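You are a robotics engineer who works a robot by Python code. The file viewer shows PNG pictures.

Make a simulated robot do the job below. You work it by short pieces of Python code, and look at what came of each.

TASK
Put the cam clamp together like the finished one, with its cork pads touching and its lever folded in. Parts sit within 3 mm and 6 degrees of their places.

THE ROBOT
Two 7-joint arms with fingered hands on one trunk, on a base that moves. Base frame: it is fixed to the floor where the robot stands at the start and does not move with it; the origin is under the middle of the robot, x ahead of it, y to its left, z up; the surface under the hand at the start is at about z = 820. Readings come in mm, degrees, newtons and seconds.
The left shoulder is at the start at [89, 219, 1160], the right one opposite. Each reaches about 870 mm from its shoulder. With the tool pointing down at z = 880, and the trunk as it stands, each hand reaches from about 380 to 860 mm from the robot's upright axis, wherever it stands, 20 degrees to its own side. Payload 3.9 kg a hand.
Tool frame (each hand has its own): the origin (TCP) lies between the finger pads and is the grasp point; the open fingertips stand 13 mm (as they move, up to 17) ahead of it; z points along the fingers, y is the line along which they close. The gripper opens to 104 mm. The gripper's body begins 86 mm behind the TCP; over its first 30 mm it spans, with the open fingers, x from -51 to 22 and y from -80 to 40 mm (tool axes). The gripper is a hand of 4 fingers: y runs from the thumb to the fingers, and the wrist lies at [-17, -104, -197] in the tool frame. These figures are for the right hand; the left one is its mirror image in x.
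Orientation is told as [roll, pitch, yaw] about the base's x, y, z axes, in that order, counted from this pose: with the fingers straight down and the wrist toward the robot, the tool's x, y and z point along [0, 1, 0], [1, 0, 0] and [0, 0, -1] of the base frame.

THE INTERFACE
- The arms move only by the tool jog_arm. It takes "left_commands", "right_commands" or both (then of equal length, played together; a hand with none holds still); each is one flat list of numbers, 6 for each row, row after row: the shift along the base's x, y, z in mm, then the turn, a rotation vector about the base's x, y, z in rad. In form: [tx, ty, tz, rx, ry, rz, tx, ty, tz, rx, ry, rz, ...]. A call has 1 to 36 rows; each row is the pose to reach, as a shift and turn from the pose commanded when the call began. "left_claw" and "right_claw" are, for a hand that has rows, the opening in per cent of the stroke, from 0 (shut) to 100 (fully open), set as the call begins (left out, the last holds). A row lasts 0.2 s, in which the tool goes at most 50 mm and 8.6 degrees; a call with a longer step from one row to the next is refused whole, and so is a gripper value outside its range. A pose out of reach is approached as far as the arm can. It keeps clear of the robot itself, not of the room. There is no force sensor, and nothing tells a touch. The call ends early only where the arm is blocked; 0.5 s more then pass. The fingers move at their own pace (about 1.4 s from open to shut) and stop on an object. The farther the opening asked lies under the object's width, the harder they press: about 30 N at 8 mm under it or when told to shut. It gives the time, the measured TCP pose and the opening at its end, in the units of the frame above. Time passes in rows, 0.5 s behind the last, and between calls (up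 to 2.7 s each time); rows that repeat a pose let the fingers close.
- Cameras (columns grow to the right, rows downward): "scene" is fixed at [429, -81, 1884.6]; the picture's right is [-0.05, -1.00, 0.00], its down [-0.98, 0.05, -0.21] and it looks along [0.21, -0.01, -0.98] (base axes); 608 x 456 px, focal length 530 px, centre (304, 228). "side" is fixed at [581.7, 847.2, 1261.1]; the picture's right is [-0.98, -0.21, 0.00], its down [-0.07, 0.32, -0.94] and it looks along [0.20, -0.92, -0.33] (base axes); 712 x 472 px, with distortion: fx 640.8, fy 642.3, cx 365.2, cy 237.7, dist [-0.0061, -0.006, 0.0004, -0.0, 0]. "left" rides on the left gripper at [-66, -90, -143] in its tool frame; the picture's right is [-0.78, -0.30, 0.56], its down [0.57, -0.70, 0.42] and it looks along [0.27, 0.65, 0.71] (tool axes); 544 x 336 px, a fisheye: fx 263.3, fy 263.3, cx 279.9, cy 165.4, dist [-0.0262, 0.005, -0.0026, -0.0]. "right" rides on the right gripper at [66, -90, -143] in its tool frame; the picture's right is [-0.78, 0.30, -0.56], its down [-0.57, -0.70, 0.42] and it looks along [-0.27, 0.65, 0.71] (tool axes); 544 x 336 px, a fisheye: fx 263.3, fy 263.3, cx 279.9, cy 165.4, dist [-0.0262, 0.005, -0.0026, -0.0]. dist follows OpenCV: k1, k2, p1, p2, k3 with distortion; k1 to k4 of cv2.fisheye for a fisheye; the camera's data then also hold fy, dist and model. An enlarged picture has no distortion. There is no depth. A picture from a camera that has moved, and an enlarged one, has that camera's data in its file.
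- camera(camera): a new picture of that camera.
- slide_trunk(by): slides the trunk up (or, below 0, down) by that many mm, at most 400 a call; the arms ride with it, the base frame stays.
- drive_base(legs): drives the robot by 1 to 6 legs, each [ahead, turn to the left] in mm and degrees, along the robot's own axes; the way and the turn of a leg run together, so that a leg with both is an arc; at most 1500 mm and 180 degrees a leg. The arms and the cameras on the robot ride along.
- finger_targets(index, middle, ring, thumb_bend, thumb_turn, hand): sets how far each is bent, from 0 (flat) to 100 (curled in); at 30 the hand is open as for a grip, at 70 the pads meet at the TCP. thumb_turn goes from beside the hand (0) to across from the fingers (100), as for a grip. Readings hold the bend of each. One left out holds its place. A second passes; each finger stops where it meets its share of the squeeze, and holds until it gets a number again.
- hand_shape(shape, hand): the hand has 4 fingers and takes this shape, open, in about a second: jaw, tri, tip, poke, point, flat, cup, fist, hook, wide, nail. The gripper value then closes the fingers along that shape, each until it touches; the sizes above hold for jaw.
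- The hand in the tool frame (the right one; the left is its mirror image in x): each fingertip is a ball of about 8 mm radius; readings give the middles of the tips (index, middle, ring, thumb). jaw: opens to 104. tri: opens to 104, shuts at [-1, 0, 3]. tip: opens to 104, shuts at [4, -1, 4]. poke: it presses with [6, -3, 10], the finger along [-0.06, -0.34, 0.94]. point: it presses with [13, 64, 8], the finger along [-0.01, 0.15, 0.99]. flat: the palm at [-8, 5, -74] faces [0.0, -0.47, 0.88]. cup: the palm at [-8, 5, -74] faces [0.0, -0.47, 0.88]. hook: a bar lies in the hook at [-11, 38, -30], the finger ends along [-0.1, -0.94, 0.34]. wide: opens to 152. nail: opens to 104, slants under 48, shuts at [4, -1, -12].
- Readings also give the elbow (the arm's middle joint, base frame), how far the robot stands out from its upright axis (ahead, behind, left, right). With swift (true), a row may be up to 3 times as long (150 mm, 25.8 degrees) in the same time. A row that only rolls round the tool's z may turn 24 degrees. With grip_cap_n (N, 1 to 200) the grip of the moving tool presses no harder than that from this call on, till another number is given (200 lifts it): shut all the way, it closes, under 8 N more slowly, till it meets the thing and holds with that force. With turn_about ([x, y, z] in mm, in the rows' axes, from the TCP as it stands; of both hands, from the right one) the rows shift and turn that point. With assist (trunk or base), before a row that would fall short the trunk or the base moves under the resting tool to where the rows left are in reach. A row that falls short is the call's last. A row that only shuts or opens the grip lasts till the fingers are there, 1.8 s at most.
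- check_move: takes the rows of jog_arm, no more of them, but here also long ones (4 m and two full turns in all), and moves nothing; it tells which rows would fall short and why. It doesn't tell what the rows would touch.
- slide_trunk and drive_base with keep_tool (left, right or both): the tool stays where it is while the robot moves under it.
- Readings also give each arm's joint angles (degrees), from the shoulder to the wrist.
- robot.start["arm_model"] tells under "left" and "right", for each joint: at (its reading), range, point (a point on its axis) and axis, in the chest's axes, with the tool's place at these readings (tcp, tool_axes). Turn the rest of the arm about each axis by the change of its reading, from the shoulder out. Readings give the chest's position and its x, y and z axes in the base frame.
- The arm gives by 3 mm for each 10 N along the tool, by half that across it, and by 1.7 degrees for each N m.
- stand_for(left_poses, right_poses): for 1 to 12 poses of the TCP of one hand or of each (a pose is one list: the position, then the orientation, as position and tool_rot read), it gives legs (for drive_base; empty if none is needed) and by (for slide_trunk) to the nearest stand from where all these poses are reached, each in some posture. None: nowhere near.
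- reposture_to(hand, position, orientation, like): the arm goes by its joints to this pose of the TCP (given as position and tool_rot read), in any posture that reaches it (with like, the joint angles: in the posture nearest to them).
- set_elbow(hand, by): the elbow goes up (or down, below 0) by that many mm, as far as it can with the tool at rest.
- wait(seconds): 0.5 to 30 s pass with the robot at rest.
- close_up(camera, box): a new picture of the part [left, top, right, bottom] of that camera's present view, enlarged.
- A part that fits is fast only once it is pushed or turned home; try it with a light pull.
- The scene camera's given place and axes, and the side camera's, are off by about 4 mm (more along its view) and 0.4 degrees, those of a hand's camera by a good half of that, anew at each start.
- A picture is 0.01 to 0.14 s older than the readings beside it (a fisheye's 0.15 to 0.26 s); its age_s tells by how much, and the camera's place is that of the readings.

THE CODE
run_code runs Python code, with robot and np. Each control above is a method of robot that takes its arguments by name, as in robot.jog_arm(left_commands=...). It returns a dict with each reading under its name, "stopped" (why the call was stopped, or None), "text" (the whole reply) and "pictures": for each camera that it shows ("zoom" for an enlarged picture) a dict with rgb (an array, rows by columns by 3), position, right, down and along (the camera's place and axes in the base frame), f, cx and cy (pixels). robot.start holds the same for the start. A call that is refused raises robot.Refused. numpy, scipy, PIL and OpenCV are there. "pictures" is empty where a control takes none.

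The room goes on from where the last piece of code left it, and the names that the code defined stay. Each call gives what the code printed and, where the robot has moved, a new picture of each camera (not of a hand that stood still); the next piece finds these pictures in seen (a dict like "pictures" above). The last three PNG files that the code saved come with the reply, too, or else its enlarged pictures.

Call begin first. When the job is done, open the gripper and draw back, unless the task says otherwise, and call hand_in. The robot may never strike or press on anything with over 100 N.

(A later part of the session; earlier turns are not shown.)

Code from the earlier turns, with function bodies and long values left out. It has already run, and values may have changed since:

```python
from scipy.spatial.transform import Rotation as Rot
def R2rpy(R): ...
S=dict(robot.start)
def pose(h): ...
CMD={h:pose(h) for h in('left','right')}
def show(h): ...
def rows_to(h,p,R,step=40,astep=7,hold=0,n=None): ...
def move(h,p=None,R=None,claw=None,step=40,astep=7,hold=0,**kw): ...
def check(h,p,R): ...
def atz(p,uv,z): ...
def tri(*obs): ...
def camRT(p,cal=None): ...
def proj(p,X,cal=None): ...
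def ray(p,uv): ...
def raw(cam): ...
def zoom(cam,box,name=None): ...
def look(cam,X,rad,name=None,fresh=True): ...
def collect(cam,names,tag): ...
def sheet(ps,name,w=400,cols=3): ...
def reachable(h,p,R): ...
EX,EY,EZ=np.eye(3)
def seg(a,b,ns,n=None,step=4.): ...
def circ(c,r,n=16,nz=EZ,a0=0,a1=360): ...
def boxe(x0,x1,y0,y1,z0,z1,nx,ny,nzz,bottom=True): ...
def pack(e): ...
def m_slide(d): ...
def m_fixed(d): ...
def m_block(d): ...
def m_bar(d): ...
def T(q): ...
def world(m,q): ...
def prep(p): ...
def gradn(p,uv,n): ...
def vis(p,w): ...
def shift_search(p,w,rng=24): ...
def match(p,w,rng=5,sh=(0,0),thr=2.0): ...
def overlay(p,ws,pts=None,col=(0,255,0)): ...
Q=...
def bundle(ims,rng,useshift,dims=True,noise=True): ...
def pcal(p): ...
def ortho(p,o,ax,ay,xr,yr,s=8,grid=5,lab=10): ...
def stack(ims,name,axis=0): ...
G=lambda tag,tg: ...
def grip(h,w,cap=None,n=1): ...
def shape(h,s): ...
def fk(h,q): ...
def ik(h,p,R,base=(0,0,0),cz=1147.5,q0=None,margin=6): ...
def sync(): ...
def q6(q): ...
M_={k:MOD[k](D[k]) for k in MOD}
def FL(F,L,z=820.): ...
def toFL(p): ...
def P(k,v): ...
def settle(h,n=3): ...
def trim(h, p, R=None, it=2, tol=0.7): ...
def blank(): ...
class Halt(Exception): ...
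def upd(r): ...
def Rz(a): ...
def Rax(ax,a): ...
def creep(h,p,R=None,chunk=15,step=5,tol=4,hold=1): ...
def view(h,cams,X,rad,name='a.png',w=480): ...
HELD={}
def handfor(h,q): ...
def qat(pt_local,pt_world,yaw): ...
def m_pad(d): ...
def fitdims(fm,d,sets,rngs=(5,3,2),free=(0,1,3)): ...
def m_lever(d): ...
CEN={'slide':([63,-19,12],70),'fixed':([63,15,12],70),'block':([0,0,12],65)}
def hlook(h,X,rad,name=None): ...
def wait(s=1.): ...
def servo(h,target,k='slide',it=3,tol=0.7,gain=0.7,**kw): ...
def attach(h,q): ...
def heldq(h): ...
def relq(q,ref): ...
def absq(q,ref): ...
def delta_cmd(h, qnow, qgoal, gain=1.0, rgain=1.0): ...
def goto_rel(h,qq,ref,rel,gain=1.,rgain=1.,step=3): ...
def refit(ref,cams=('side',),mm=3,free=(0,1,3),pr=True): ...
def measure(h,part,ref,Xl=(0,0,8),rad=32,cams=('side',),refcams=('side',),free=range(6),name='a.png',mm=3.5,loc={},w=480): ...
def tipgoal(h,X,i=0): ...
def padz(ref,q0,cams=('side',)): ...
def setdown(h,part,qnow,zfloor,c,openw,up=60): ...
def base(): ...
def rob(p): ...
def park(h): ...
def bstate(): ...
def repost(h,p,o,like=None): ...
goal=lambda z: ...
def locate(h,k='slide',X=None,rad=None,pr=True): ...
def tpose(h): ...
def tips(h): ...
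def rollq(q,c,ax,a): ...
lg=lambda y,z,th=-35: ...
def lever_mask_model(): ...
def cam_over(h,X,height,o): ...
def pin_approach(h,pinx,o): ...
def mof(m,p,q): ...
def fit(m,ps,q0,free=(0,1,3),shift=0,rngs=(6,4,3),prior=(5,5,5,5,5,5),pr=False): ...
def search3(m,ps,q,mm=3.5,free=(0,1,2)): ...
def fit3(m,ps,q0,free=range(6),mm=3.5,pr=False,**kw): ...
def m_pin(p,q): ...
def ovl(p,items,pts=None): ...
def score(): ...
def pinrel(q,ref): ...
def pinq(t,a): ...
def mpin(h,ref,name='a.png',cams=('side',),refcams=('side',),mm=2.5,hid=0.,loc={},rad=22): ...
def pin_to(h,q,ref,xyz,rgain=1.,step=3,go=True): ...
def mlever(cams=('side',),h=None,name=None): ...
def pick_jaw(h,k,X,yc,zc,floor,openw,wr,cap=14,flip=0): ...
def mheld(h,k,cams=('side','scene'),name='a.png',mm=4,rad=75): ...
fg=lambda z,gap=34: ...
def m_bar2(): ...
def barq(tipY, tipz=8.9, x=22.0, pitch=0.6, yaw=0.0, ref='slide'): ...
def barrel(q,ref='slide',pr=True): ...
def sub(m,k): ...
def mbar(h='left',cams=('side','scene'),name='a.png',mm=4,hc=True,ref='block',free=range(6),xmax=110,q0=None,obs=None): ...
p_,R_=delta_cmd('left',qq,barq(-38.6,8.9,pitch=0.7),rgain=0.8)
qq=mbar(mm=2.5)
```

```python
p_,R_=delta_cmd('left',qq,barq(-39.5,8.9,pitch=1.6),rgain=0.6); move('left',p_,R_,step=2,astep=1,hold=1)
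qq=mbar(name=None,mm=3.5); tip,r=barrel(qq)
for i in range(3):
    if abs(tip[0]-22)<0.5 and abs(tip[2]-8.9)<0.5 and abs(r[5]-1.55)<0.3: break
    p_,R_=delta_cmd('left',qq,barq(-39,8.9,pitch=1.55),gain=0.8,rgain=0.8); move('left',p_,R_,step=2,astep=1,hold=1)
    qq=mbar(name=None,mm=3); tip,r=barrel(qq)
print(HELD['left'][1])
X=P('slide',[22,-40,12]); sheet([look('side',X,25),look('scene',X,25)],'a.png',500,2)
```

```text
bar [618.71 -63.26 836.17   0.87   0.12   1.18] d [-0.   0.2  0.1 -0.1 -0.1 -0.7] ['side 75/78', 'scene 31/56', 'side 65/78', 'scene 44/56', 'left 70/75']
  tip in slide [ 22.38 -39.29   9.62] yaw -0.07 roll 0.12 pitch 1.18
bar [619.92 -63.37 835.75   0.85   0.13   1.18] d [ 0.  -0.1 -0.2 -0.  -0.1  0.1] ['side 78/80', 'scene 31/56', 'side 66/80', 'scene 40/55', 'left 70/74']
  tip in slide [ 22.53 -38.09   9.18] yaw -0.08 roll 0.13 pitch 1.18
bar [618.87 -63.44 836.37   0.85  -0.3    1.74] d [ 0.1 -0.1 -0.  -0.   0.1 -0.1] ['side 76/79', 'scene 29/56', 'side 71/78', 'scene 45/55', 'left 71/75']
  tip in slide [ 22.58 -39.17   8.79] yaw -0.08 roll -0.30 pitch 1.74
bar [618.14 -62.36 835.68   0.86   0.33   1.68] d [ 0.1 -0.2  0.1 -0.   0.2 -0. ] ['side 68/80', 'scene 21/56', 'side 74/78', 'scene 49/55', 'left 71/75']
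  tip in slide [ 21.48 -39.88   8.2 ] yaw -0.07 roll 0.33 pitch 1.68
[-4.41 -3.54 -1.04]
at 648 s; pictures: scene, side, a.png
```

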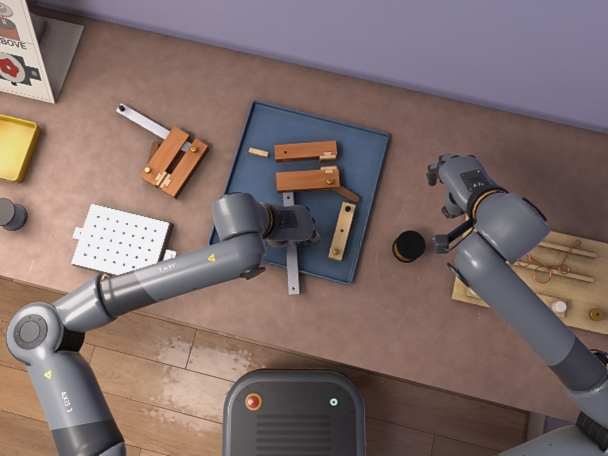

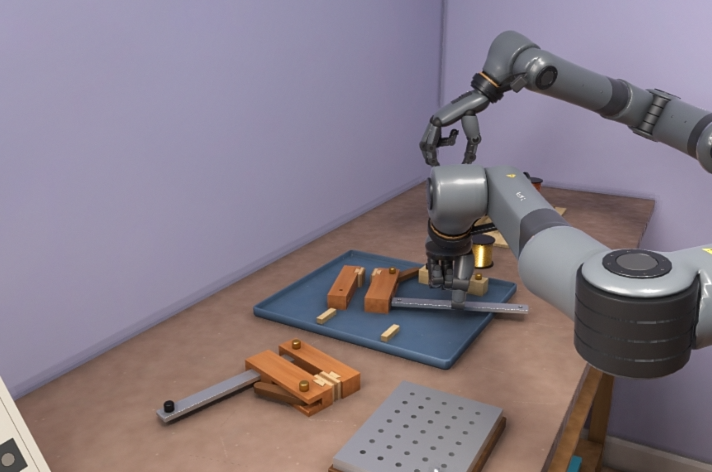

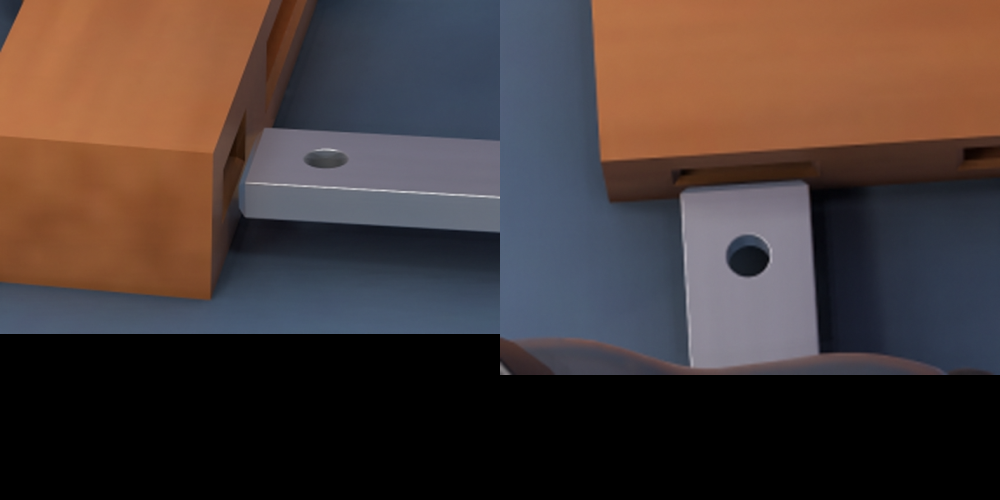

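```python
def push_bar(q,tipY,tipz,pitch,rg=0.6,step=2.5):
    p_,R_=delta_cmd('left',q,barq(tipY,tipz,pitch=pitch),rgain=rg); move('left',p_,R_,step=step,astep=1,hold=1); wait(.3)
    c0=P('slide',[22,-19,0]); refit('slide',('side','scene')); moved=np.linalg.norm(P('slide',[22,-19,0])-c0)
    q=mbar(name='a.png',mm=2.5,xmax=min(110,104.8-(tipY+37.6)-1)); barrel(q); return q,moved
for y,z,pt in((-32,9.0,1.35),(-22,8.8,1.25),(-10,8.6,1.15)):
    qq,mv=push_bar(qq,y,z,pt)
    if mv>1.5: break
```

```text
Traceback (most recent call last):
  File "code96", line 7, in <module>
    qq,mv=push_bar(qq,y,z,pt)
          ~~~~~~~~^^^^^^^^^^^
  File "code96", line 3, in push_bar
    p_,R_=delta_cmd('left',q,barq(tipY,tipz,pitch=pitch),rgain=rg); move('left',p_,R_,step=step,astep=1,hold=1); wait(.3)
                                                                                                                 ~~~~^^^^
  File "code38", line 2, in wait
    def wait(s=1.): return upd(robot.wait(seconds=s))
                               ~~~~~~~~~~^^^^^^^^^^^
Refused: 0.3 is not a number from 0.5 to 30
at 649 s; pictures: scene, left, side
```

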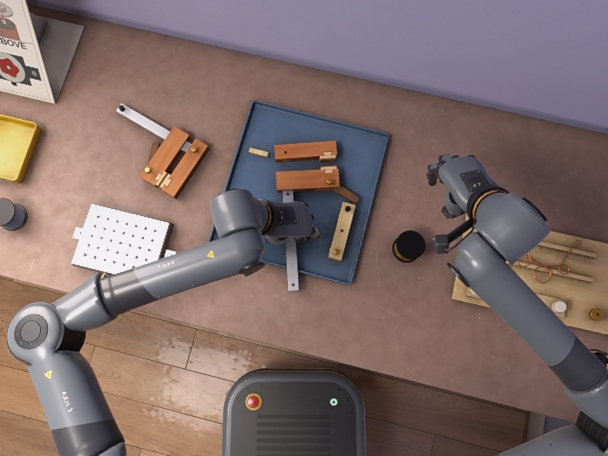

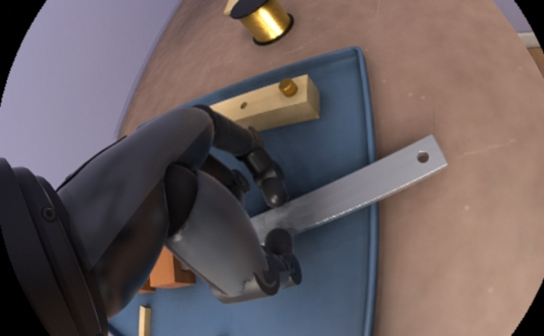

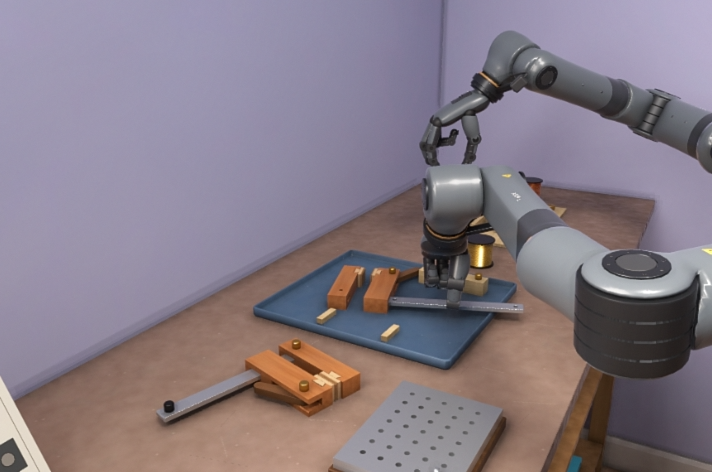

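```python
def chk_bar(tipY):
    wait(.5); c0=P('slide',[22,-19,0]); refit('slide',('side','scene')); moved=np.linalg.norm(P('slide',[22,-19,0])-c0)
    q=mbar(name='a.png',mm=2.5,xmax=min(110,104.8-(tipY+37.6)-1)); barrel(q); return q,moved
def push_bar(q,tipY,tipz,pitch,rg=0.6,step=2.5):
    p_,R_=delta_cmd('left',q,barq(tipY,tipz,pitch=pitch),rgain=rg); move('left',p_,R_,step=step,astep=1,hold=1); return chk_bar(tipY)
qq,mv=chk_bar(-32)
if mv<1.5:
  for y,z,pt in((-22,8.8,1.25),(-10,8.6,1.15)):
    qq,mv=push_bar(qq,y,z,pt)
    if mv>1.5: break
```

```text
slide moved [0.73 0.17 0.  ] yaw -0.91 ['side 104/113', 'scene 86/101']
bar [625.69 -61.89 835.89   0.8   -0.35   1.38] d [-0.1  0.2 -0.1 -0.  -0.2  0.1] ['side 66/73', 'scene 19/49', 'side 72/78', 'scene 51/55', 'left 74/75']
  tip in slide [ 21.63 -33.69   8.97] yaw 0.77 roll -0.35 pitch 1.38
bar [637.52 -62.4  835.92   0.81   0.35   1.55] d [-0.1 -0.  -0.1  0.1  0.2  0.2] ['side 50/59', 'scene 5/36', 'side 70/79', 'scene 47/55', 'left 66/75']
  tip in slide [ 22.11 -21.85   8.67] yaw 0.79 roll 0.35 pitch 1.55
bar [649.95 -60.75 834.71  -0.21   0.67   1.15] d [ 0.1 -0.2  0.1 -0.2  0.7 -0.2] ['side 48/58', 'scene 2/34', 'side 74/79', 'scene 50/55', 'left 68/73']
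  tip in slide [22.29 -9.47  8.21] yaw -0.21 roll 0.67 pitch 1.15
at 656 s; pictures: scene, left, side, a.png
```

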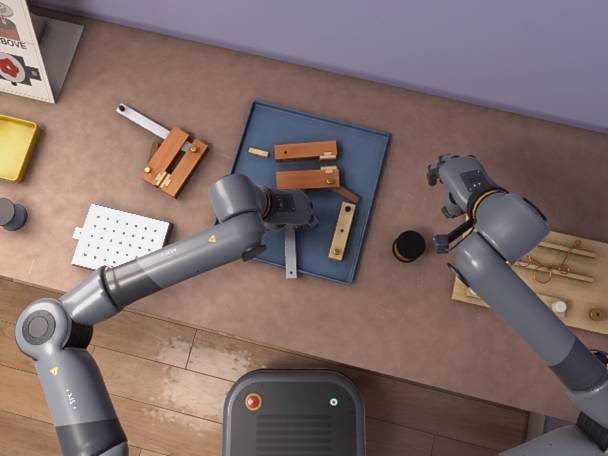

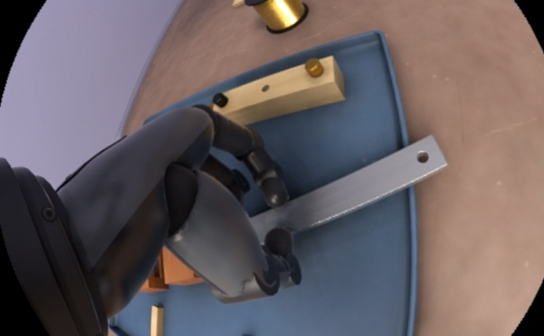

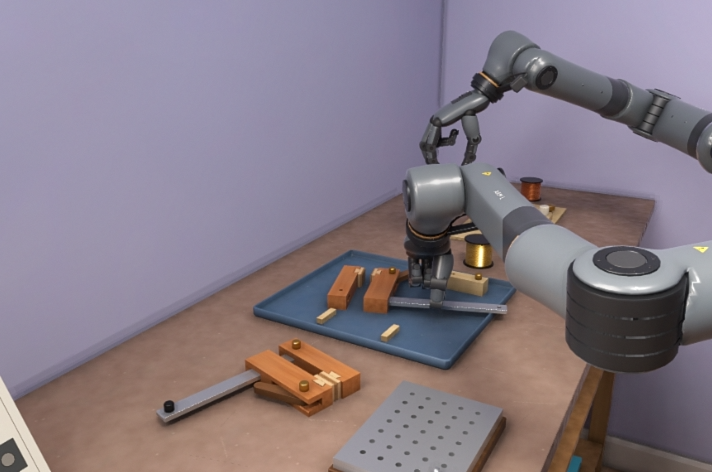

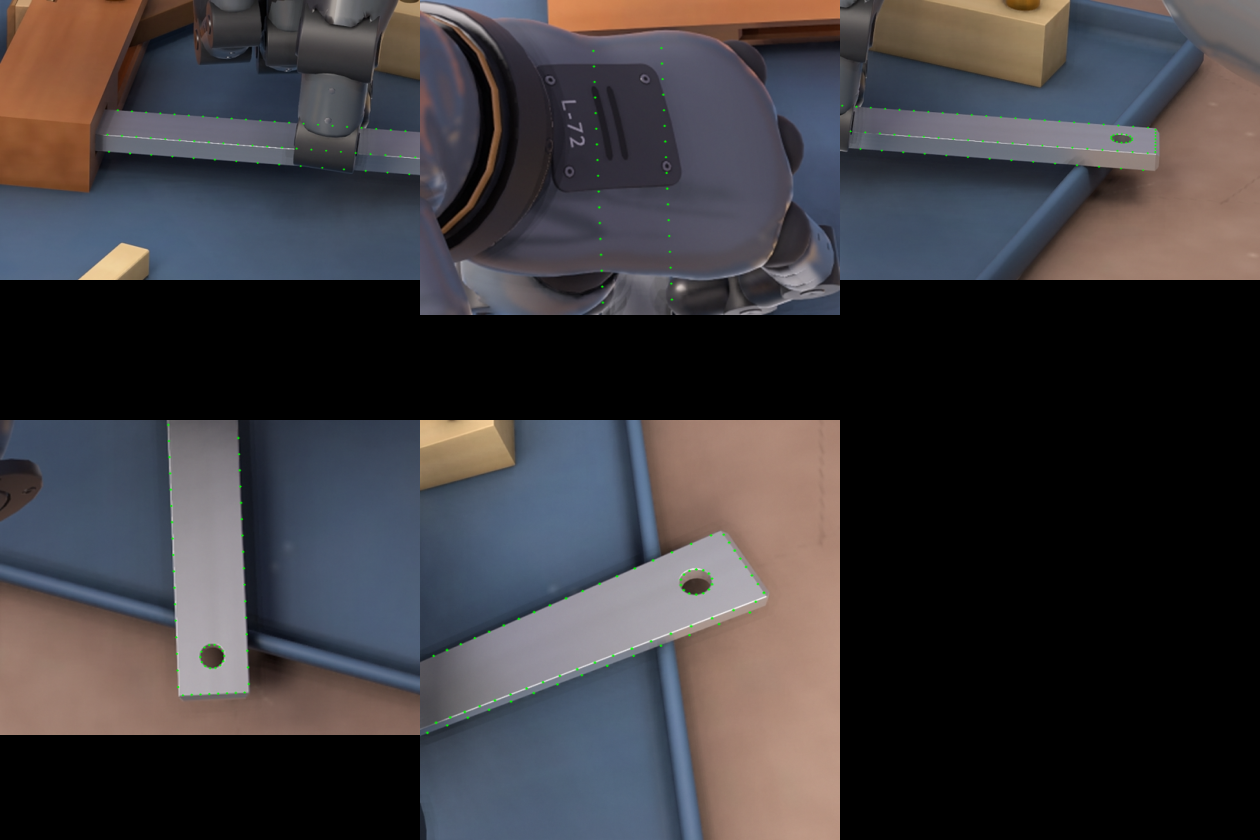

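```python
print(relq(Q['fixed'],Q['slide']))
for y,z,pt in((2,8.5,1.1),(12,8.4,1.05),(22,8.3,1.0)):
    qq,mv=push_bar(qq,y,z,pt,rg=0.5)
    if mv>1.5: break
print(relq(Q['fixed'],Q['slide'])); barrel(qq,'fixed')
X=P('slide',[22,12,12]); sheet([look('side',X,40),look('scene',X,40),look('side',P(qq,[-100,0,0]),25)],'b.png',480,3)
```

```text
[-0.71 27.26  0.    1.56  0.    0.  ]
   slide moved [ 1.48 -0.2   0.  ] yaw -0.91 ['side 103/113', 'scene 67/101']
bar [660.88 -61.56 834.58  -0.21   0.53   1.15] d [-0.1 -0.1 -0.1  0.1  0.3 -0.1] ['side 49/59', 'scene 6/35', 'side 67/78', 'scene 43/56', 'left 64/75']
  tip in slide [22.59 -0.65  8.08] yaw 0.71 roll 0.53 pitch 1.15
[-1.61 24.76  0.    2.47  0.    0.  ]
  tip in fixed [ 23.09 -26.44   8.08] yaw -1.76 roll 0.53 pitch 1.15
at 658 s; pictures: scene, left, side, a.png, b.png
```

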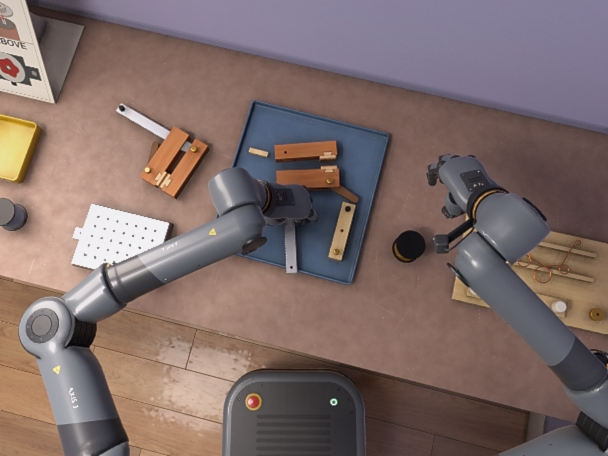

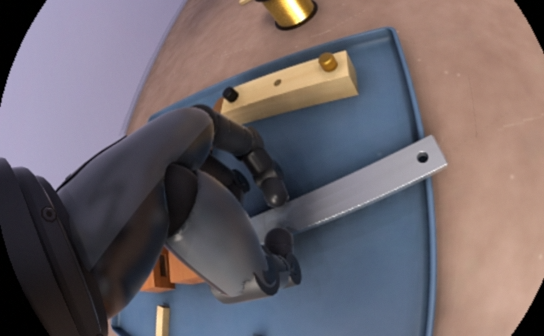

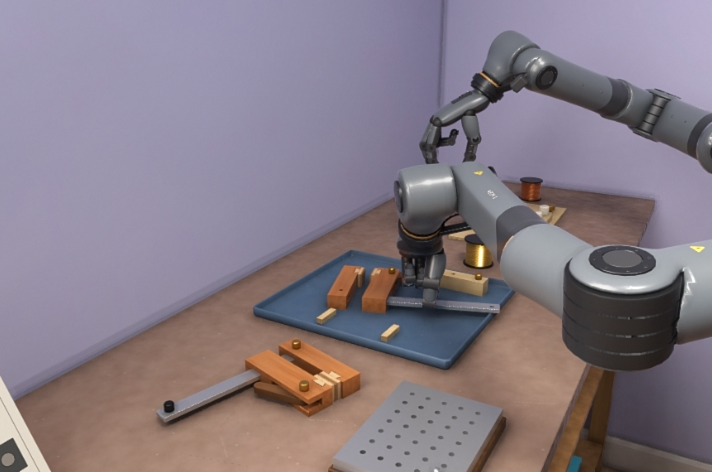

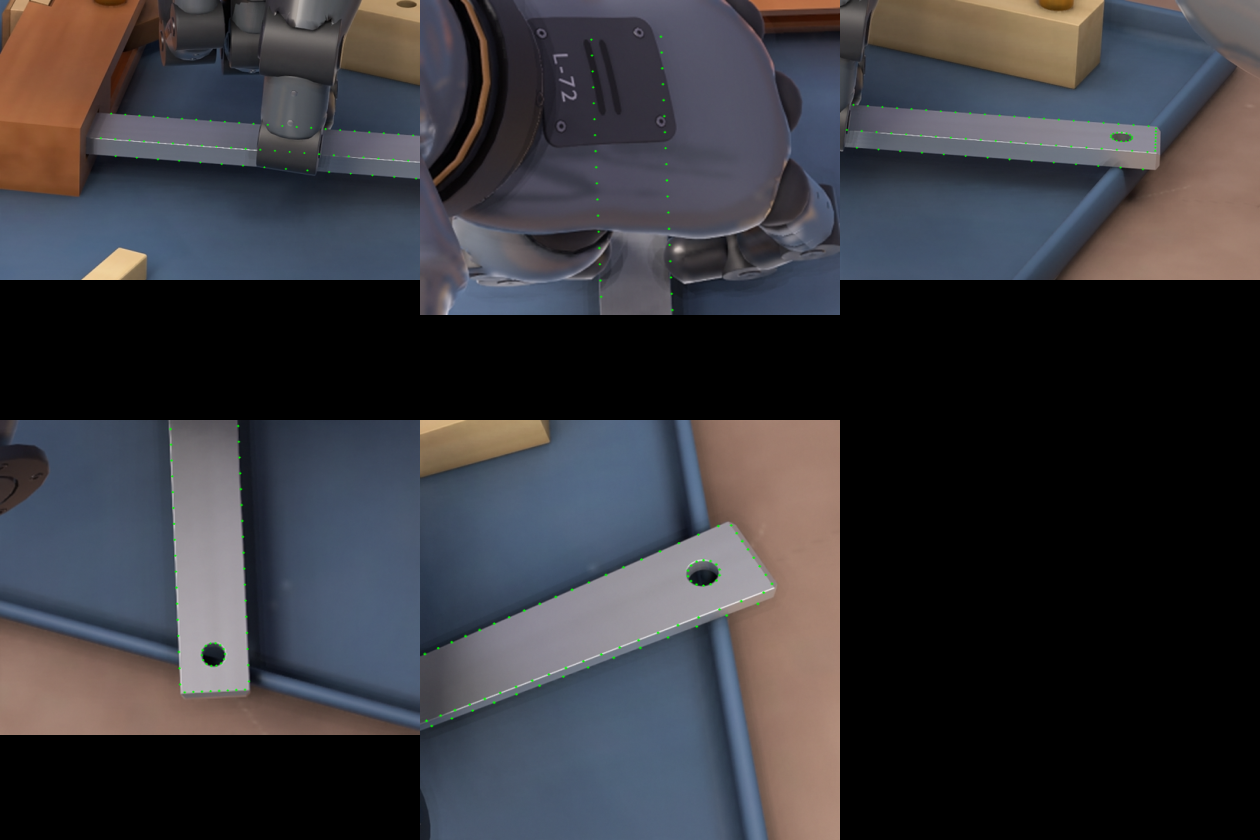

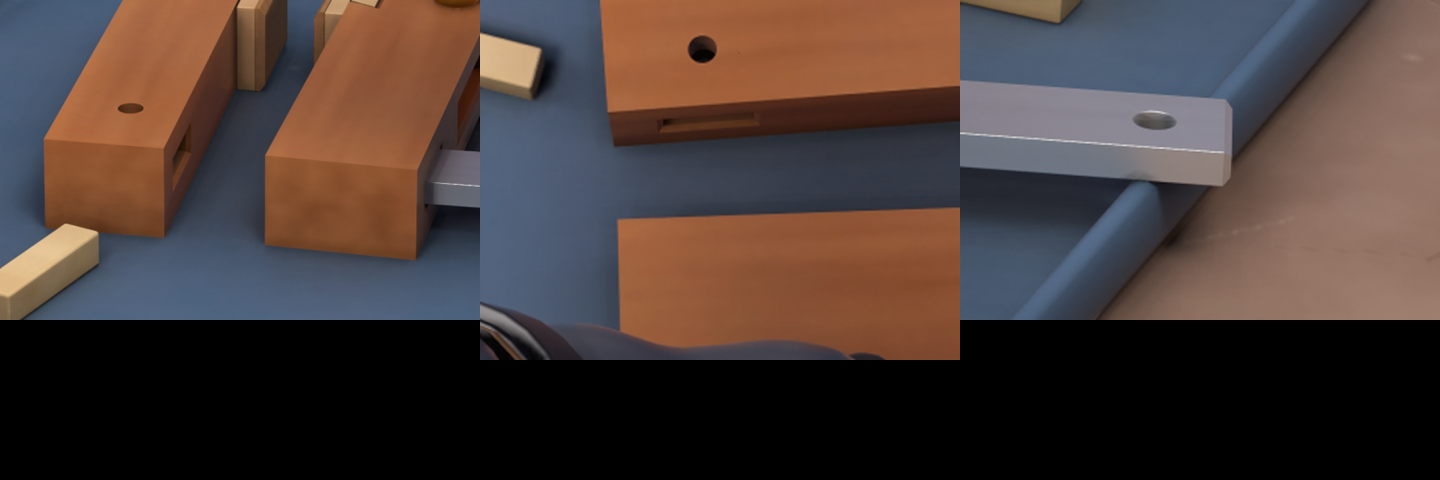

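```python
def push2(q,tipY,tipz,pitch,x=22.,yaw=0.,rg=0.7,step=2.):
    p_,R_=delta_cmd('left',q,barq(tipY,tipz,x=x,pitch=pitch,yaw=yaw,ref='fixed'),rgain=rg); move('left',p_,R_,step=step,astep=0.6,hold=1)
    wait(.5); refit('slide',('side','scene')); refit('fixed',('side','scene'))
    ys=relq(heldq('left'),Q['slide'])[1]+104.8
    q=mbar(name='a.png',mm=3,xmax=104.8-(ys+37.6)-1); barrel(q); barrel(q,'fixed'); print('  fixed in slide',relq(Q['fixed'],Q['slide'])[[0,1,3]]); return q
qq=push2(qq,-22,8.6,1.05,rg=0.6)
qq=push2(qq,-14,8.4,1.05)
```

```text
slide moved [ 3.15 -0.48  0.  ] yaw 0.83 ['side 104/113', 'scene 62/101']
bar [665.41 -62.92 835.07   0.58   0.61   1.34] d [ 0.1  0.   0.1 -0.3  0.1  0.2] ['side 48/58', 'scene 8/36', 'side 67/78', 'scene 49/56', 'left 67/75']
  tip in slide [22.29  1.29  8.22] yaw 0.67 roll 0.61 pitch 1.34
  tip in fixed [ 23.12 -21.92   8.22] yaw -0.97 roll 0.61 pitch 1.34
  fixed in slide [-1.45 22.54  1.64]
   slide moved [4.71 0.41 0.  ] yaw -0.13 ['side 66/113', 'scene 40/101']
bar [673.29 -64.06 834.52   2.54   0.49   1.04] d [-0.2  0.  -0.2  1.1  0.4 -0.1] ['side 47/57', 'scene 5/34', 'side 71/78', 'scene 50/56', 'left 68/73']
  tip in slide [20.2   4.27  8.23] yaw 2.76 roll 0.49 pitch 1.04
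  tip in fixed [ 20.88 -14.07   8.23] yaw 0.99 roll 0.49 pitch 1.04
  fixed in slide [-1.11 17.68  1.77]
at 663 s; pictures: scene, left, side, a.png
```

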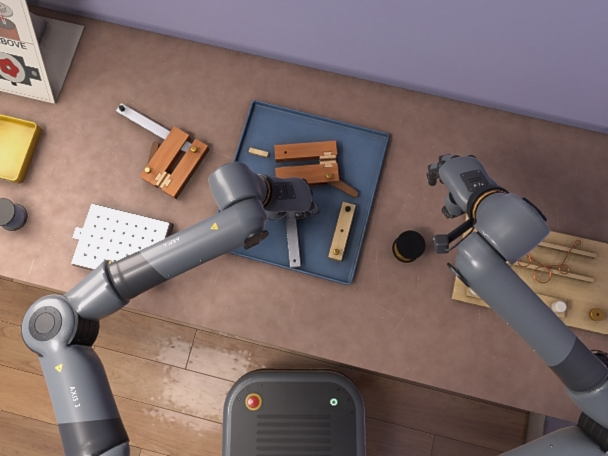

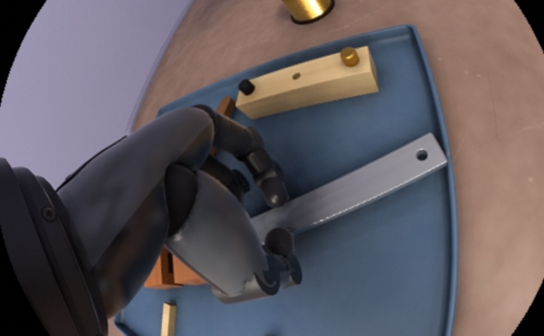

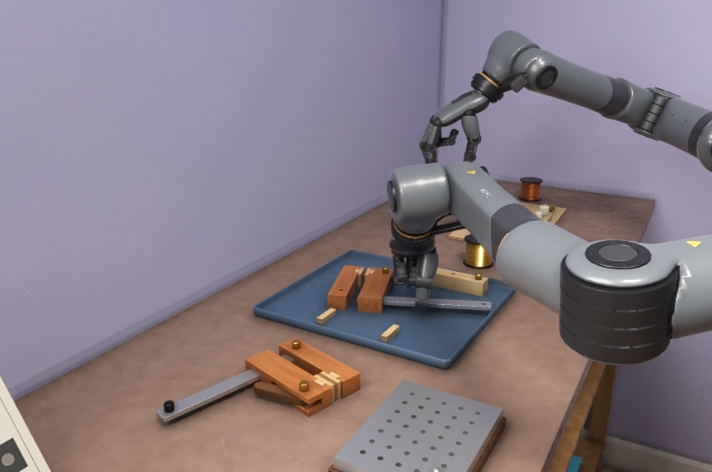

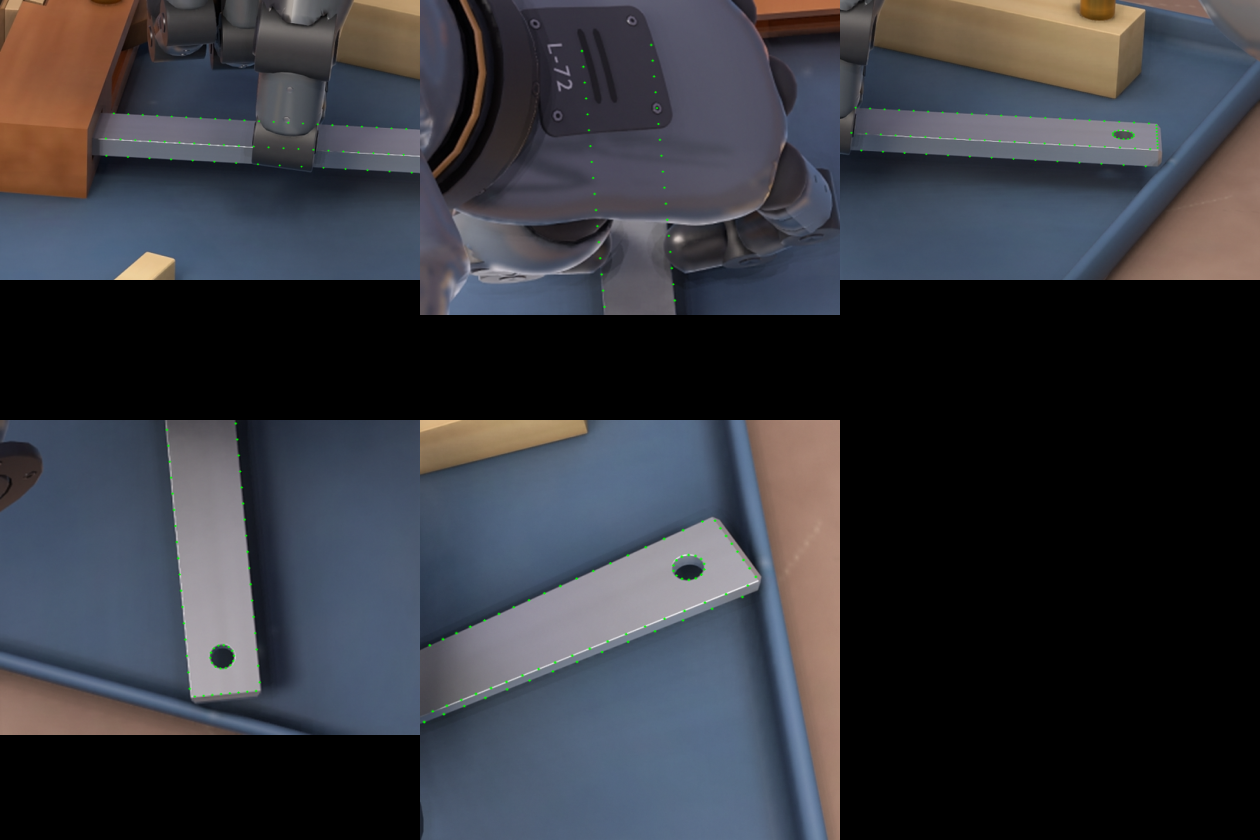

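```python
def nin(): return sum(int(s.split()[1].split('/')[0]) for s in fit3.stat)
def refit(ref,cams=('side','scene'),mm=3,free=(0,1,3),pr=True,yaws=(0,),name=None):
    c=CEN[ref][0]; c0=P(ref,c); q0=q6(Q[ref]); ps=[look(cm,c0,CEN[ref][1]+mm) for cm in cams]; best=None
    for dy in yaws:
        q=fit3(M_[ref],ps,rollq(q0,c,EZ,dy),free=free,mm=mm)
        if best is None or nin()>best[0]: best=(nin(),q,fit3.stat)
    qn=best[1]; Q[ref]=qn[:4] if len(free)==3 else qn; dc=P(ref,c)-c0
    if pr and (np.linalg.norm(dc)>0.3 or abs(qn[3]-q0[3])>0.25 or len(yaws)>1): print('  ',ref,'moved',dc,'yaw %.2f'%(qn[3]-q0[3]),best[2],qn[4:] if len(free)>3 else '')
    if name: sheet([ovl(p,[(ref,qn)]) for p in ps],name,540,len(ps))
refit('slide',yaws=(-2,0,2,4),mm=4,name='a.png'); print(relq(Q['fixed'],Q['slide'])); barrel(qq); barrel(qq,'fixed')
X=P('slide',[63,8,12]); sheet([look('side',X,65),look('scene',X,75)],'b.png',600,2)
```

```text
slide moved [1.35 1.26 0.  ] yaw 2.01 ['side 104/113', 'scene 64/101'] 
[ 1.43 18.52  0.   -0.23  0.    0.  ]
  tip in slide [22.26  4.36  8.23] yaw 0.76 roll 0.49 pitch 1.04
  tip in fixed [ 20.88 -14.07   8.23] yaw 0.99 roll 0.49 pitch 1.04
at 663 s; pictures: a.png, b.png
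```

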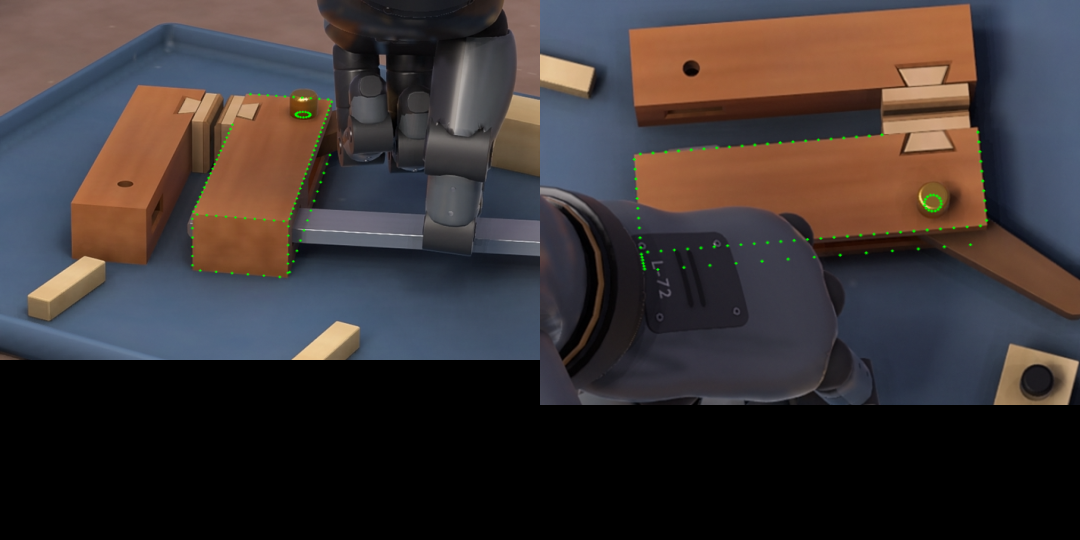

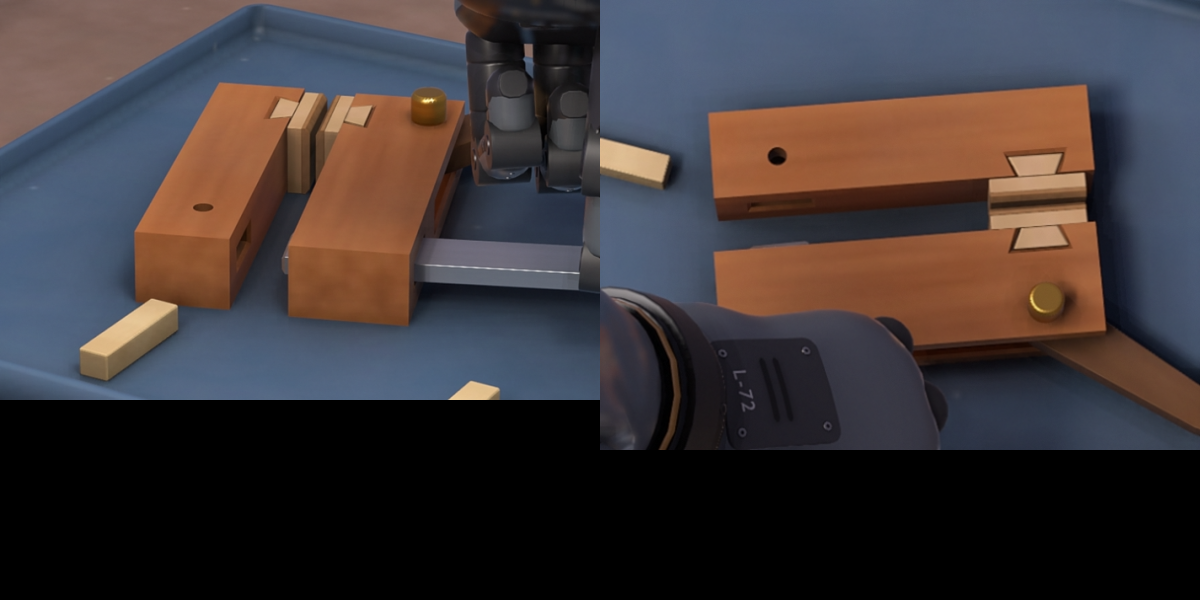

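```python
def chk2():
    wait(.5); refit('slide',mm=4,yaws=(-1.5,0,1.5)); refit('fixed',mm=3)
    ys=relq(heldq('left'),Q['slide'])[1]+104.8
    q=mbar(name='a.png',mm=3,xmax=104.8-(ys+37.6)-1); barrel(q); barrel(q,'fixed'); print('  fixed in slide',relq(Q['fixed'],Q['slide'])[[0,1,3]]); return q
def push2(q,tipY,tipz,pitch,x=22.,yaw=0.,rg=0.7,step=2.,ref='fixed',chk=True):
    p_,R_=delta_cmd('left',q,barq(tipY,tipz,x=x,pitch=pitch,yaw=yaw,ref=ref),rgain=rg); move('left',p_,R_,step=step,astep=0.5,hold=1)
    return chk2() if chk else heldq('left')
qq=push2(qq,-12.3,8.4,0.9,x=21.5,yaw=0.5,rg=1,chk=False)
qq=push2(qq,-12.0,8.9,0.0,x=21.8,yaw=0.1,rg=1)
```

```text
slide moved [0.91 0.3  0.  ] yaw 0.40 ['side 102/113', 'scene 62/101'] 
bar [674.19 -63.12 833.57   2.4    0.58   0.46] d [-0.4  0.  -0.4  0.9  0.4  0.5] ['side 47/59', 'scene 5/34', 'side 74/81', 'scene 51/55', 'left 66/75']
  tip in slide [22.04  4.69  8.33] yaw 0.22 roll 0.58 pitch 0.46
  tip in fixed [ 20.24 -13.12   8.33] yaw 0.84 roll 0.58 pitch 0.46
  fixed in slide [ 1.94 18.02 -0.63]
at 666 s; pictures: scene, side, a.png
```

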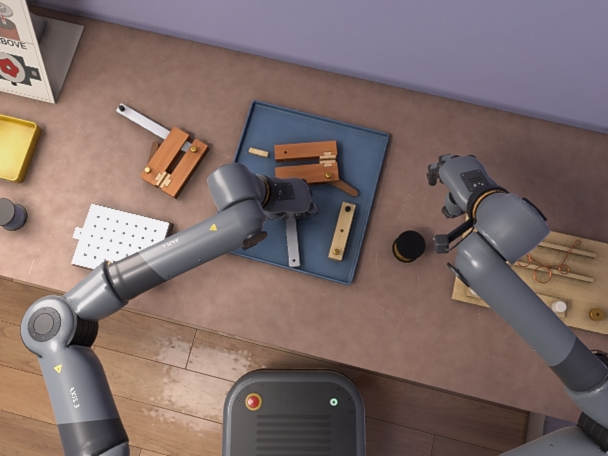

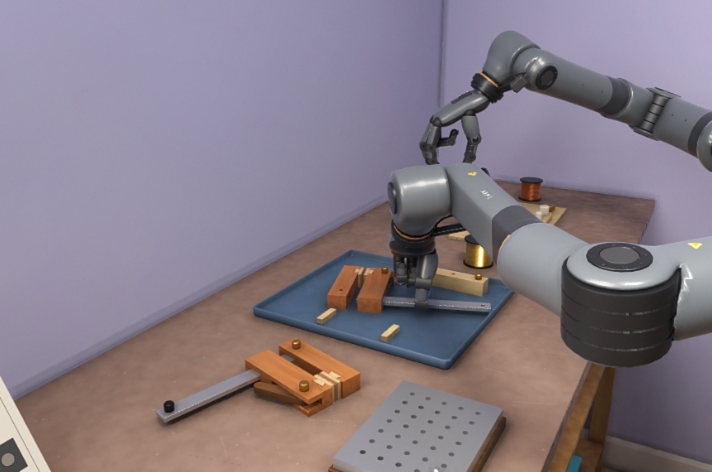

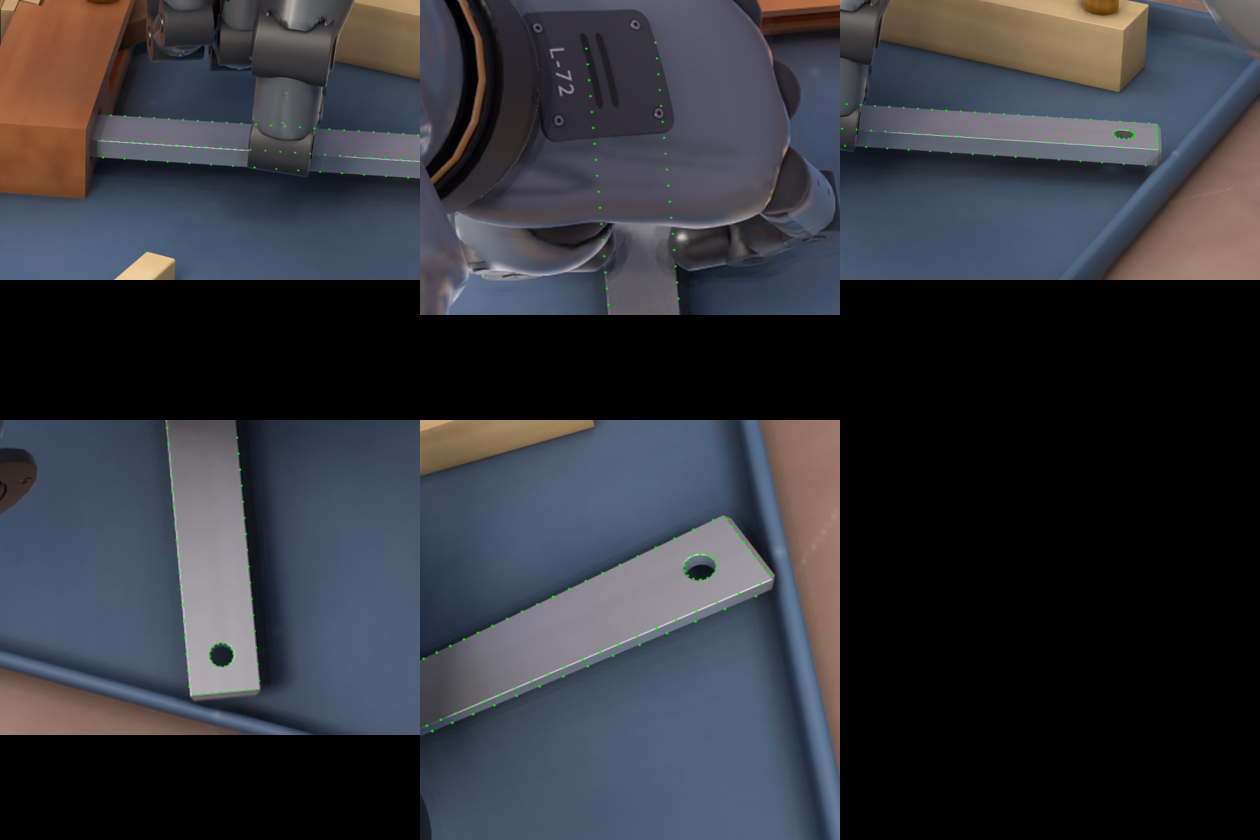

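```python
qq=push2(qq,-7,8.9,0.0,x=21.3,yaw=-0.1,rg=0.5)
```

```text
slide moved [ 0.77 -0.06  0.  ] yaw -0.88 ['side 102/113', 'scene 63/101'] 
bar [679.59 -61.49 834.04   1.13   0.26   0.55] d [ 0.3  0.3  0.2 -1.3  0.3  0.5] ['side 47/59', 'scene 10/34', 'side 70/79', 'scene 51/55', 'left 68/75']
  tip in slide [22.43  8.73  8.62] yaw -0.18 roll 0.26 pitch 0.55
  tip in fixed [21.09 -7.67  8.62] yaw -0.43 roll 0.26 pitch 0.55
  fixed in slide [ 1.31 16.3   0.26]
at 668 s; pictures: scene, left, side, a.png
```

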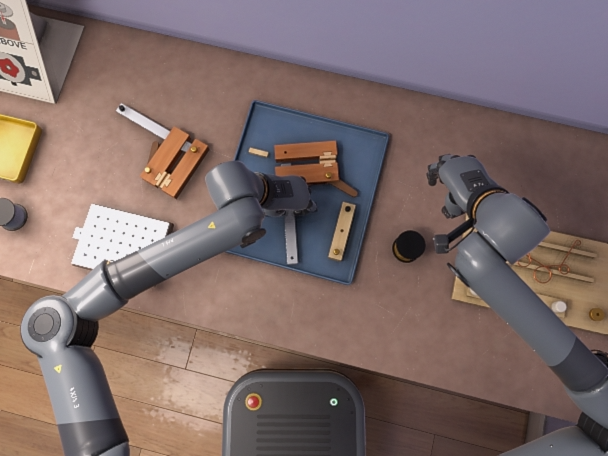

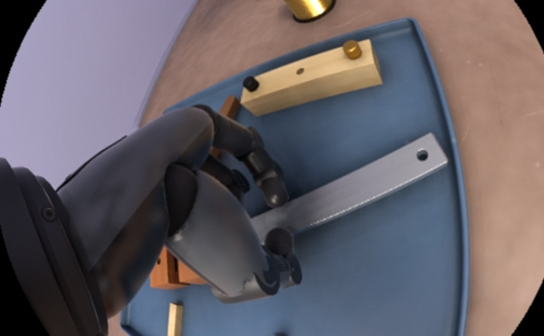

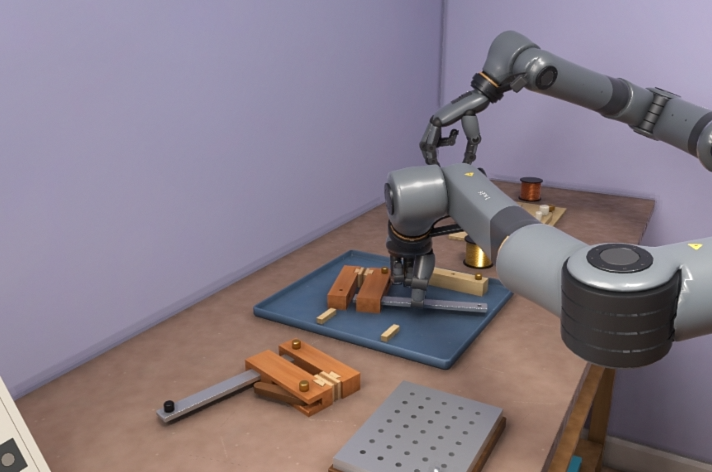

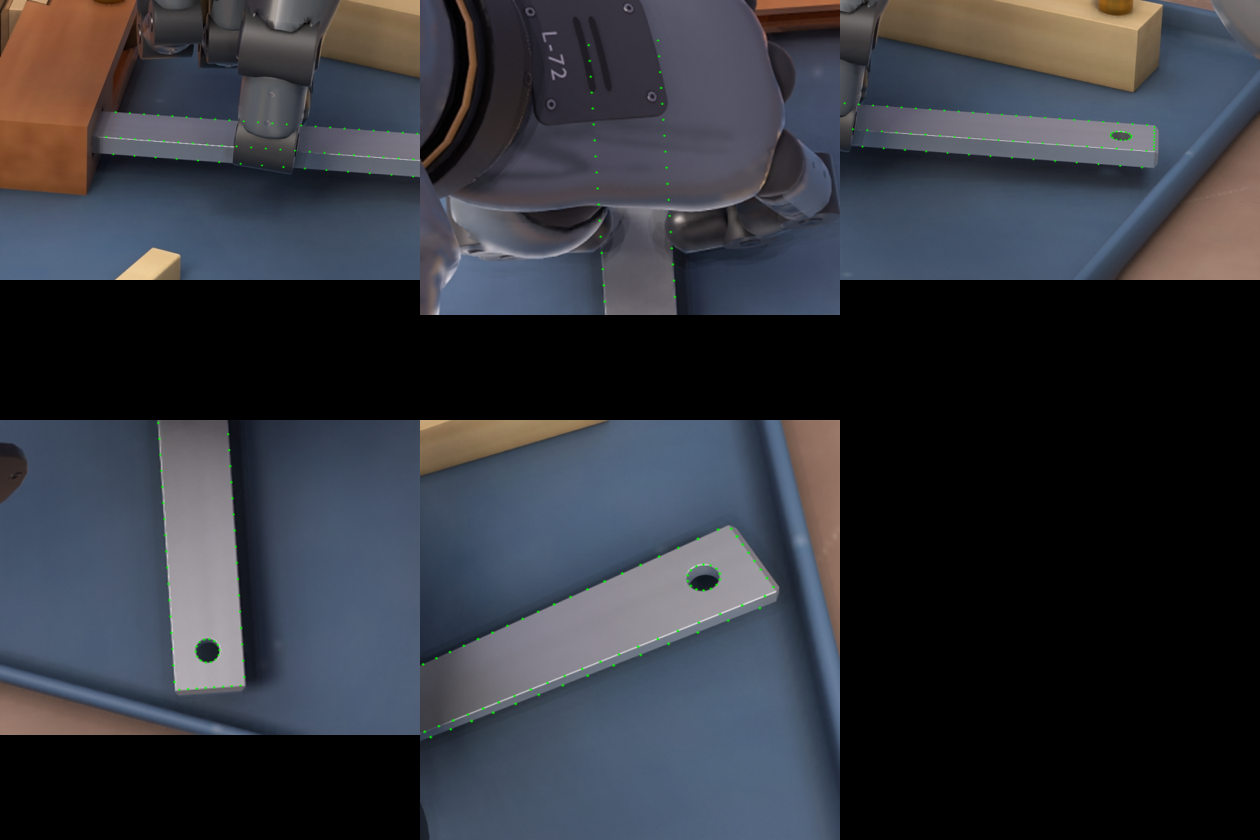

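```python
import inspect
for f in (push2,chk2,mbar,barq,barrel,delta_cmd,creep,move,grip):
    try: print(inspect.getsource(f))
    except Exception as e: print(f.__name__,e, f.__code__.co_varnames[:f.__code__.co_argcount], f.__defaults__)
print(qq, Q['slide'],Q['fixed'],Q['bar'])
show()
```

```text
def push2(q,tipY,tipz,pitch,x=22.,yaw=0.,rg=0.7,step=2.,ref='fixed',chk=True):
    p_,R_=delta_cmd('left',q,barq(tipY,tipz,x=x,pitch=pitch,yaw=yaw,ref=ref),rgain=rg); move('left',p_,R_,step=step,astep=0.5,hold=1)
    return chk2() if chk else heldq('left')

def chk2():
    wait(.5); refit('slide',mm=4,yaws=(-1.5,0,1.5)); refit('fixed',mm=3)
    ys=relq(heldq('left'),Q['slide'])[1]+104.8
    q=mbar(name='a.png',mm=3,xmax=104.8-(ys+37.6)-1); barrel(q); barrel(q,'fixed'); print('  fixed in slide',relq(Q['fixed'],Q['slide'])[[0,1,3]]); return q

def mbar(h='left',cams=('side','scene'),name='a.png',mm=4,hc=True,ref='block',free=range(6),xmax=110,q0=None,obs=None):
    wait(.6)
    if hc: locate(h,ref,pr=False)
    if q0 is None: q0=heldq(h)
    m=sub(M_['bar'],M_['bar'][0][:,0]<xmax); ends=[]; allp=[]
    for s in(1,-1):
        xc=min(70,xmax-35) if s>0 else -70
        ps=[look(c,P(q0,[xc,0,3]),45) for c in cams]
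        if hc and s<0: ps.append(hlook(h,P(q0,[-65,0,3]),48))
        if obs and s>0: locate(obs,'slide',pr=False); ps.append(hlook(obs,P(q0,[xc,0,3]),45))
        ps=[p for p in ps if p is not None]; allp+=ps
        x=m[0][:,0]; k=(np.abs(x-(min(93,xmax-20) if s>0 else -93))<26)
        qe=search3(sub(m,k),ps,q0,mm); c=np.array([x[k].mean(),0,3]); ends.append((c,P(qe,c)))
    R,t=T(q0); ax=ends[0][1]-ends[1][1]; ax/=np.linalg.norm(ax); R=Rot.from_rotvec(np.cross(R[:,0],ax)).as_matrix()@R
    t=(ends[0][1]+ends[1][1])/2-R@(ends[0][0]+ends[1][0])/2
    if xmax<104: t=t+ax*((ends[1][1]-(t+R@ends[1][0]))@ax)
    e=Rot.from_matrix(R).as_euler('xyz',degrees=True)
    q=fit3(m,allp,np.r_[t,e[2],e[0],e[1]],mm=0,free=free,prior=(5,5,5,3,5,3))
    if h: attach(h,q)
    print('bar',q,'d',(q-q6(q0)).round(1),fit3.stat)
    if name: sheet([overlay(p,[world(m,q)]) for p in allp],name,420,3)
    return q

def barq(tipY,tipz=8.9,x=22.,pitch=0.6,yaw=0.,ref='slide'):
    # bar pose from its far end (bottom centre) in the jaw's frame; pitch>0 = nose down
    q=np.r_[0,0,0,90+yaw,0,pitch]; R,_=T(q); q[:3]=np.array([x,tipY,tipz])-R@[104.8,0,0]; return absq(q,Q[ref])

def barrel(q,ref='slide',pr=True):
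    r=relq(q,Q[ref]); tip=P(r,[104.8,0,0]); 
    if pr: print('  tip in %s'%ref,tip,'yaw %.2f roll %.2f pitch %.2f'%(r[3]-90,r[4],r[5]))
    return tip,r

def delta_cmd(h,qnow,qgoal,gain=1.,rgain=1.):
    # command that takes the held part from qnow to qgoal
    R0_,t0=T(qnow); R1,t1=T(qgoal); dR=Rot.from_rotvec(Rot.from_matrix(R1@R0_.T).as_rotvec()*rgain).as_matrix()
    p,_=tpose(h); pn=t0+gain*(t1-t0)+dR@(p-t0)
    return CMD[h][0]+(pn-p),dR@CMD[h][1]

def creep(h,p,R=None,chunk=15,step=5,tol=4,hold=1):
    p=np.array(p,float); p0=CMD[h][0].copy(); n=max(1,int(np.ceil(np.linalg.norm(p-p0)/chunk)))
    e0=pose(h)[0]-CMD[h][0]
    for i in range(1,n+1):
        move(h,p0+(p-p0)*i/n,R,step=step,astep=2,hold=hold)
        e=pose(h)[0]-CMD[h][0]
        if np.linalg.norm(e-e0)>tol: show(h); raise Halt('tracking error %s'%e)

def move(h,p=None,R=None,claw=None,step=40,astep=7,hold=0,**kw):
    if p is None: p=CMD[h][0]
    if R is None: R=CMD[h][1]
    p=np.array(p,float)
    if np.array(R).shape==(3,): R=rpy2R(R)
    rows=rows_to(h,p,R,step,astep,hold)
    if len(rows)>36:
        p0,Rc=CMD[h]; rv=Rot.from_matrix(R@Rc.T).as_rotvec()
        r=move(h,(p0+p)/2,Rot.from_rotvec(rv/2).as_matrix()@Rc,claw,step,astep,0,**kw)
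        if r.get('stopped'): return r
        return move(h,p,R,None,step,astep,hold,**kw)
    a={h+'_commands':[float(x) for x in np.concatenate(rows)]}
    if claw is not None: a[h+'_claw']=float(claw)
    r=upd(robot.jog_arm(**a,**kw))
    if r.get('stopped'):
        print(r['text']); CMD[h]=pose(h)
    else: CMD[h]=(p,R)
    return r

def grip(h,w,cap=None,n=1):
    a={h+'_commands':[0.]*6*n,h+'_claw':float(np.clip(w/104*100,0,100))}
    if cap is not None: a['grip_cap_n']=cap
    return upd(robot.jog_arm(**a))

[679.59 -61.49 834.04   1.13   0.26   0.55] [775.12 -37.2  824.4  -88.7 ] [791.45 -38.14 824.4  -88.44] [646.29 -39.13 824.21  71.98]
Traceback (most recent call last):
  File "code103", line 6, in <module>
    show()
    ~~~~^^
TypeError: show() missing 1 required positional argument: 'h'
at 668 s; pictures: none, as the robot has not moved
```

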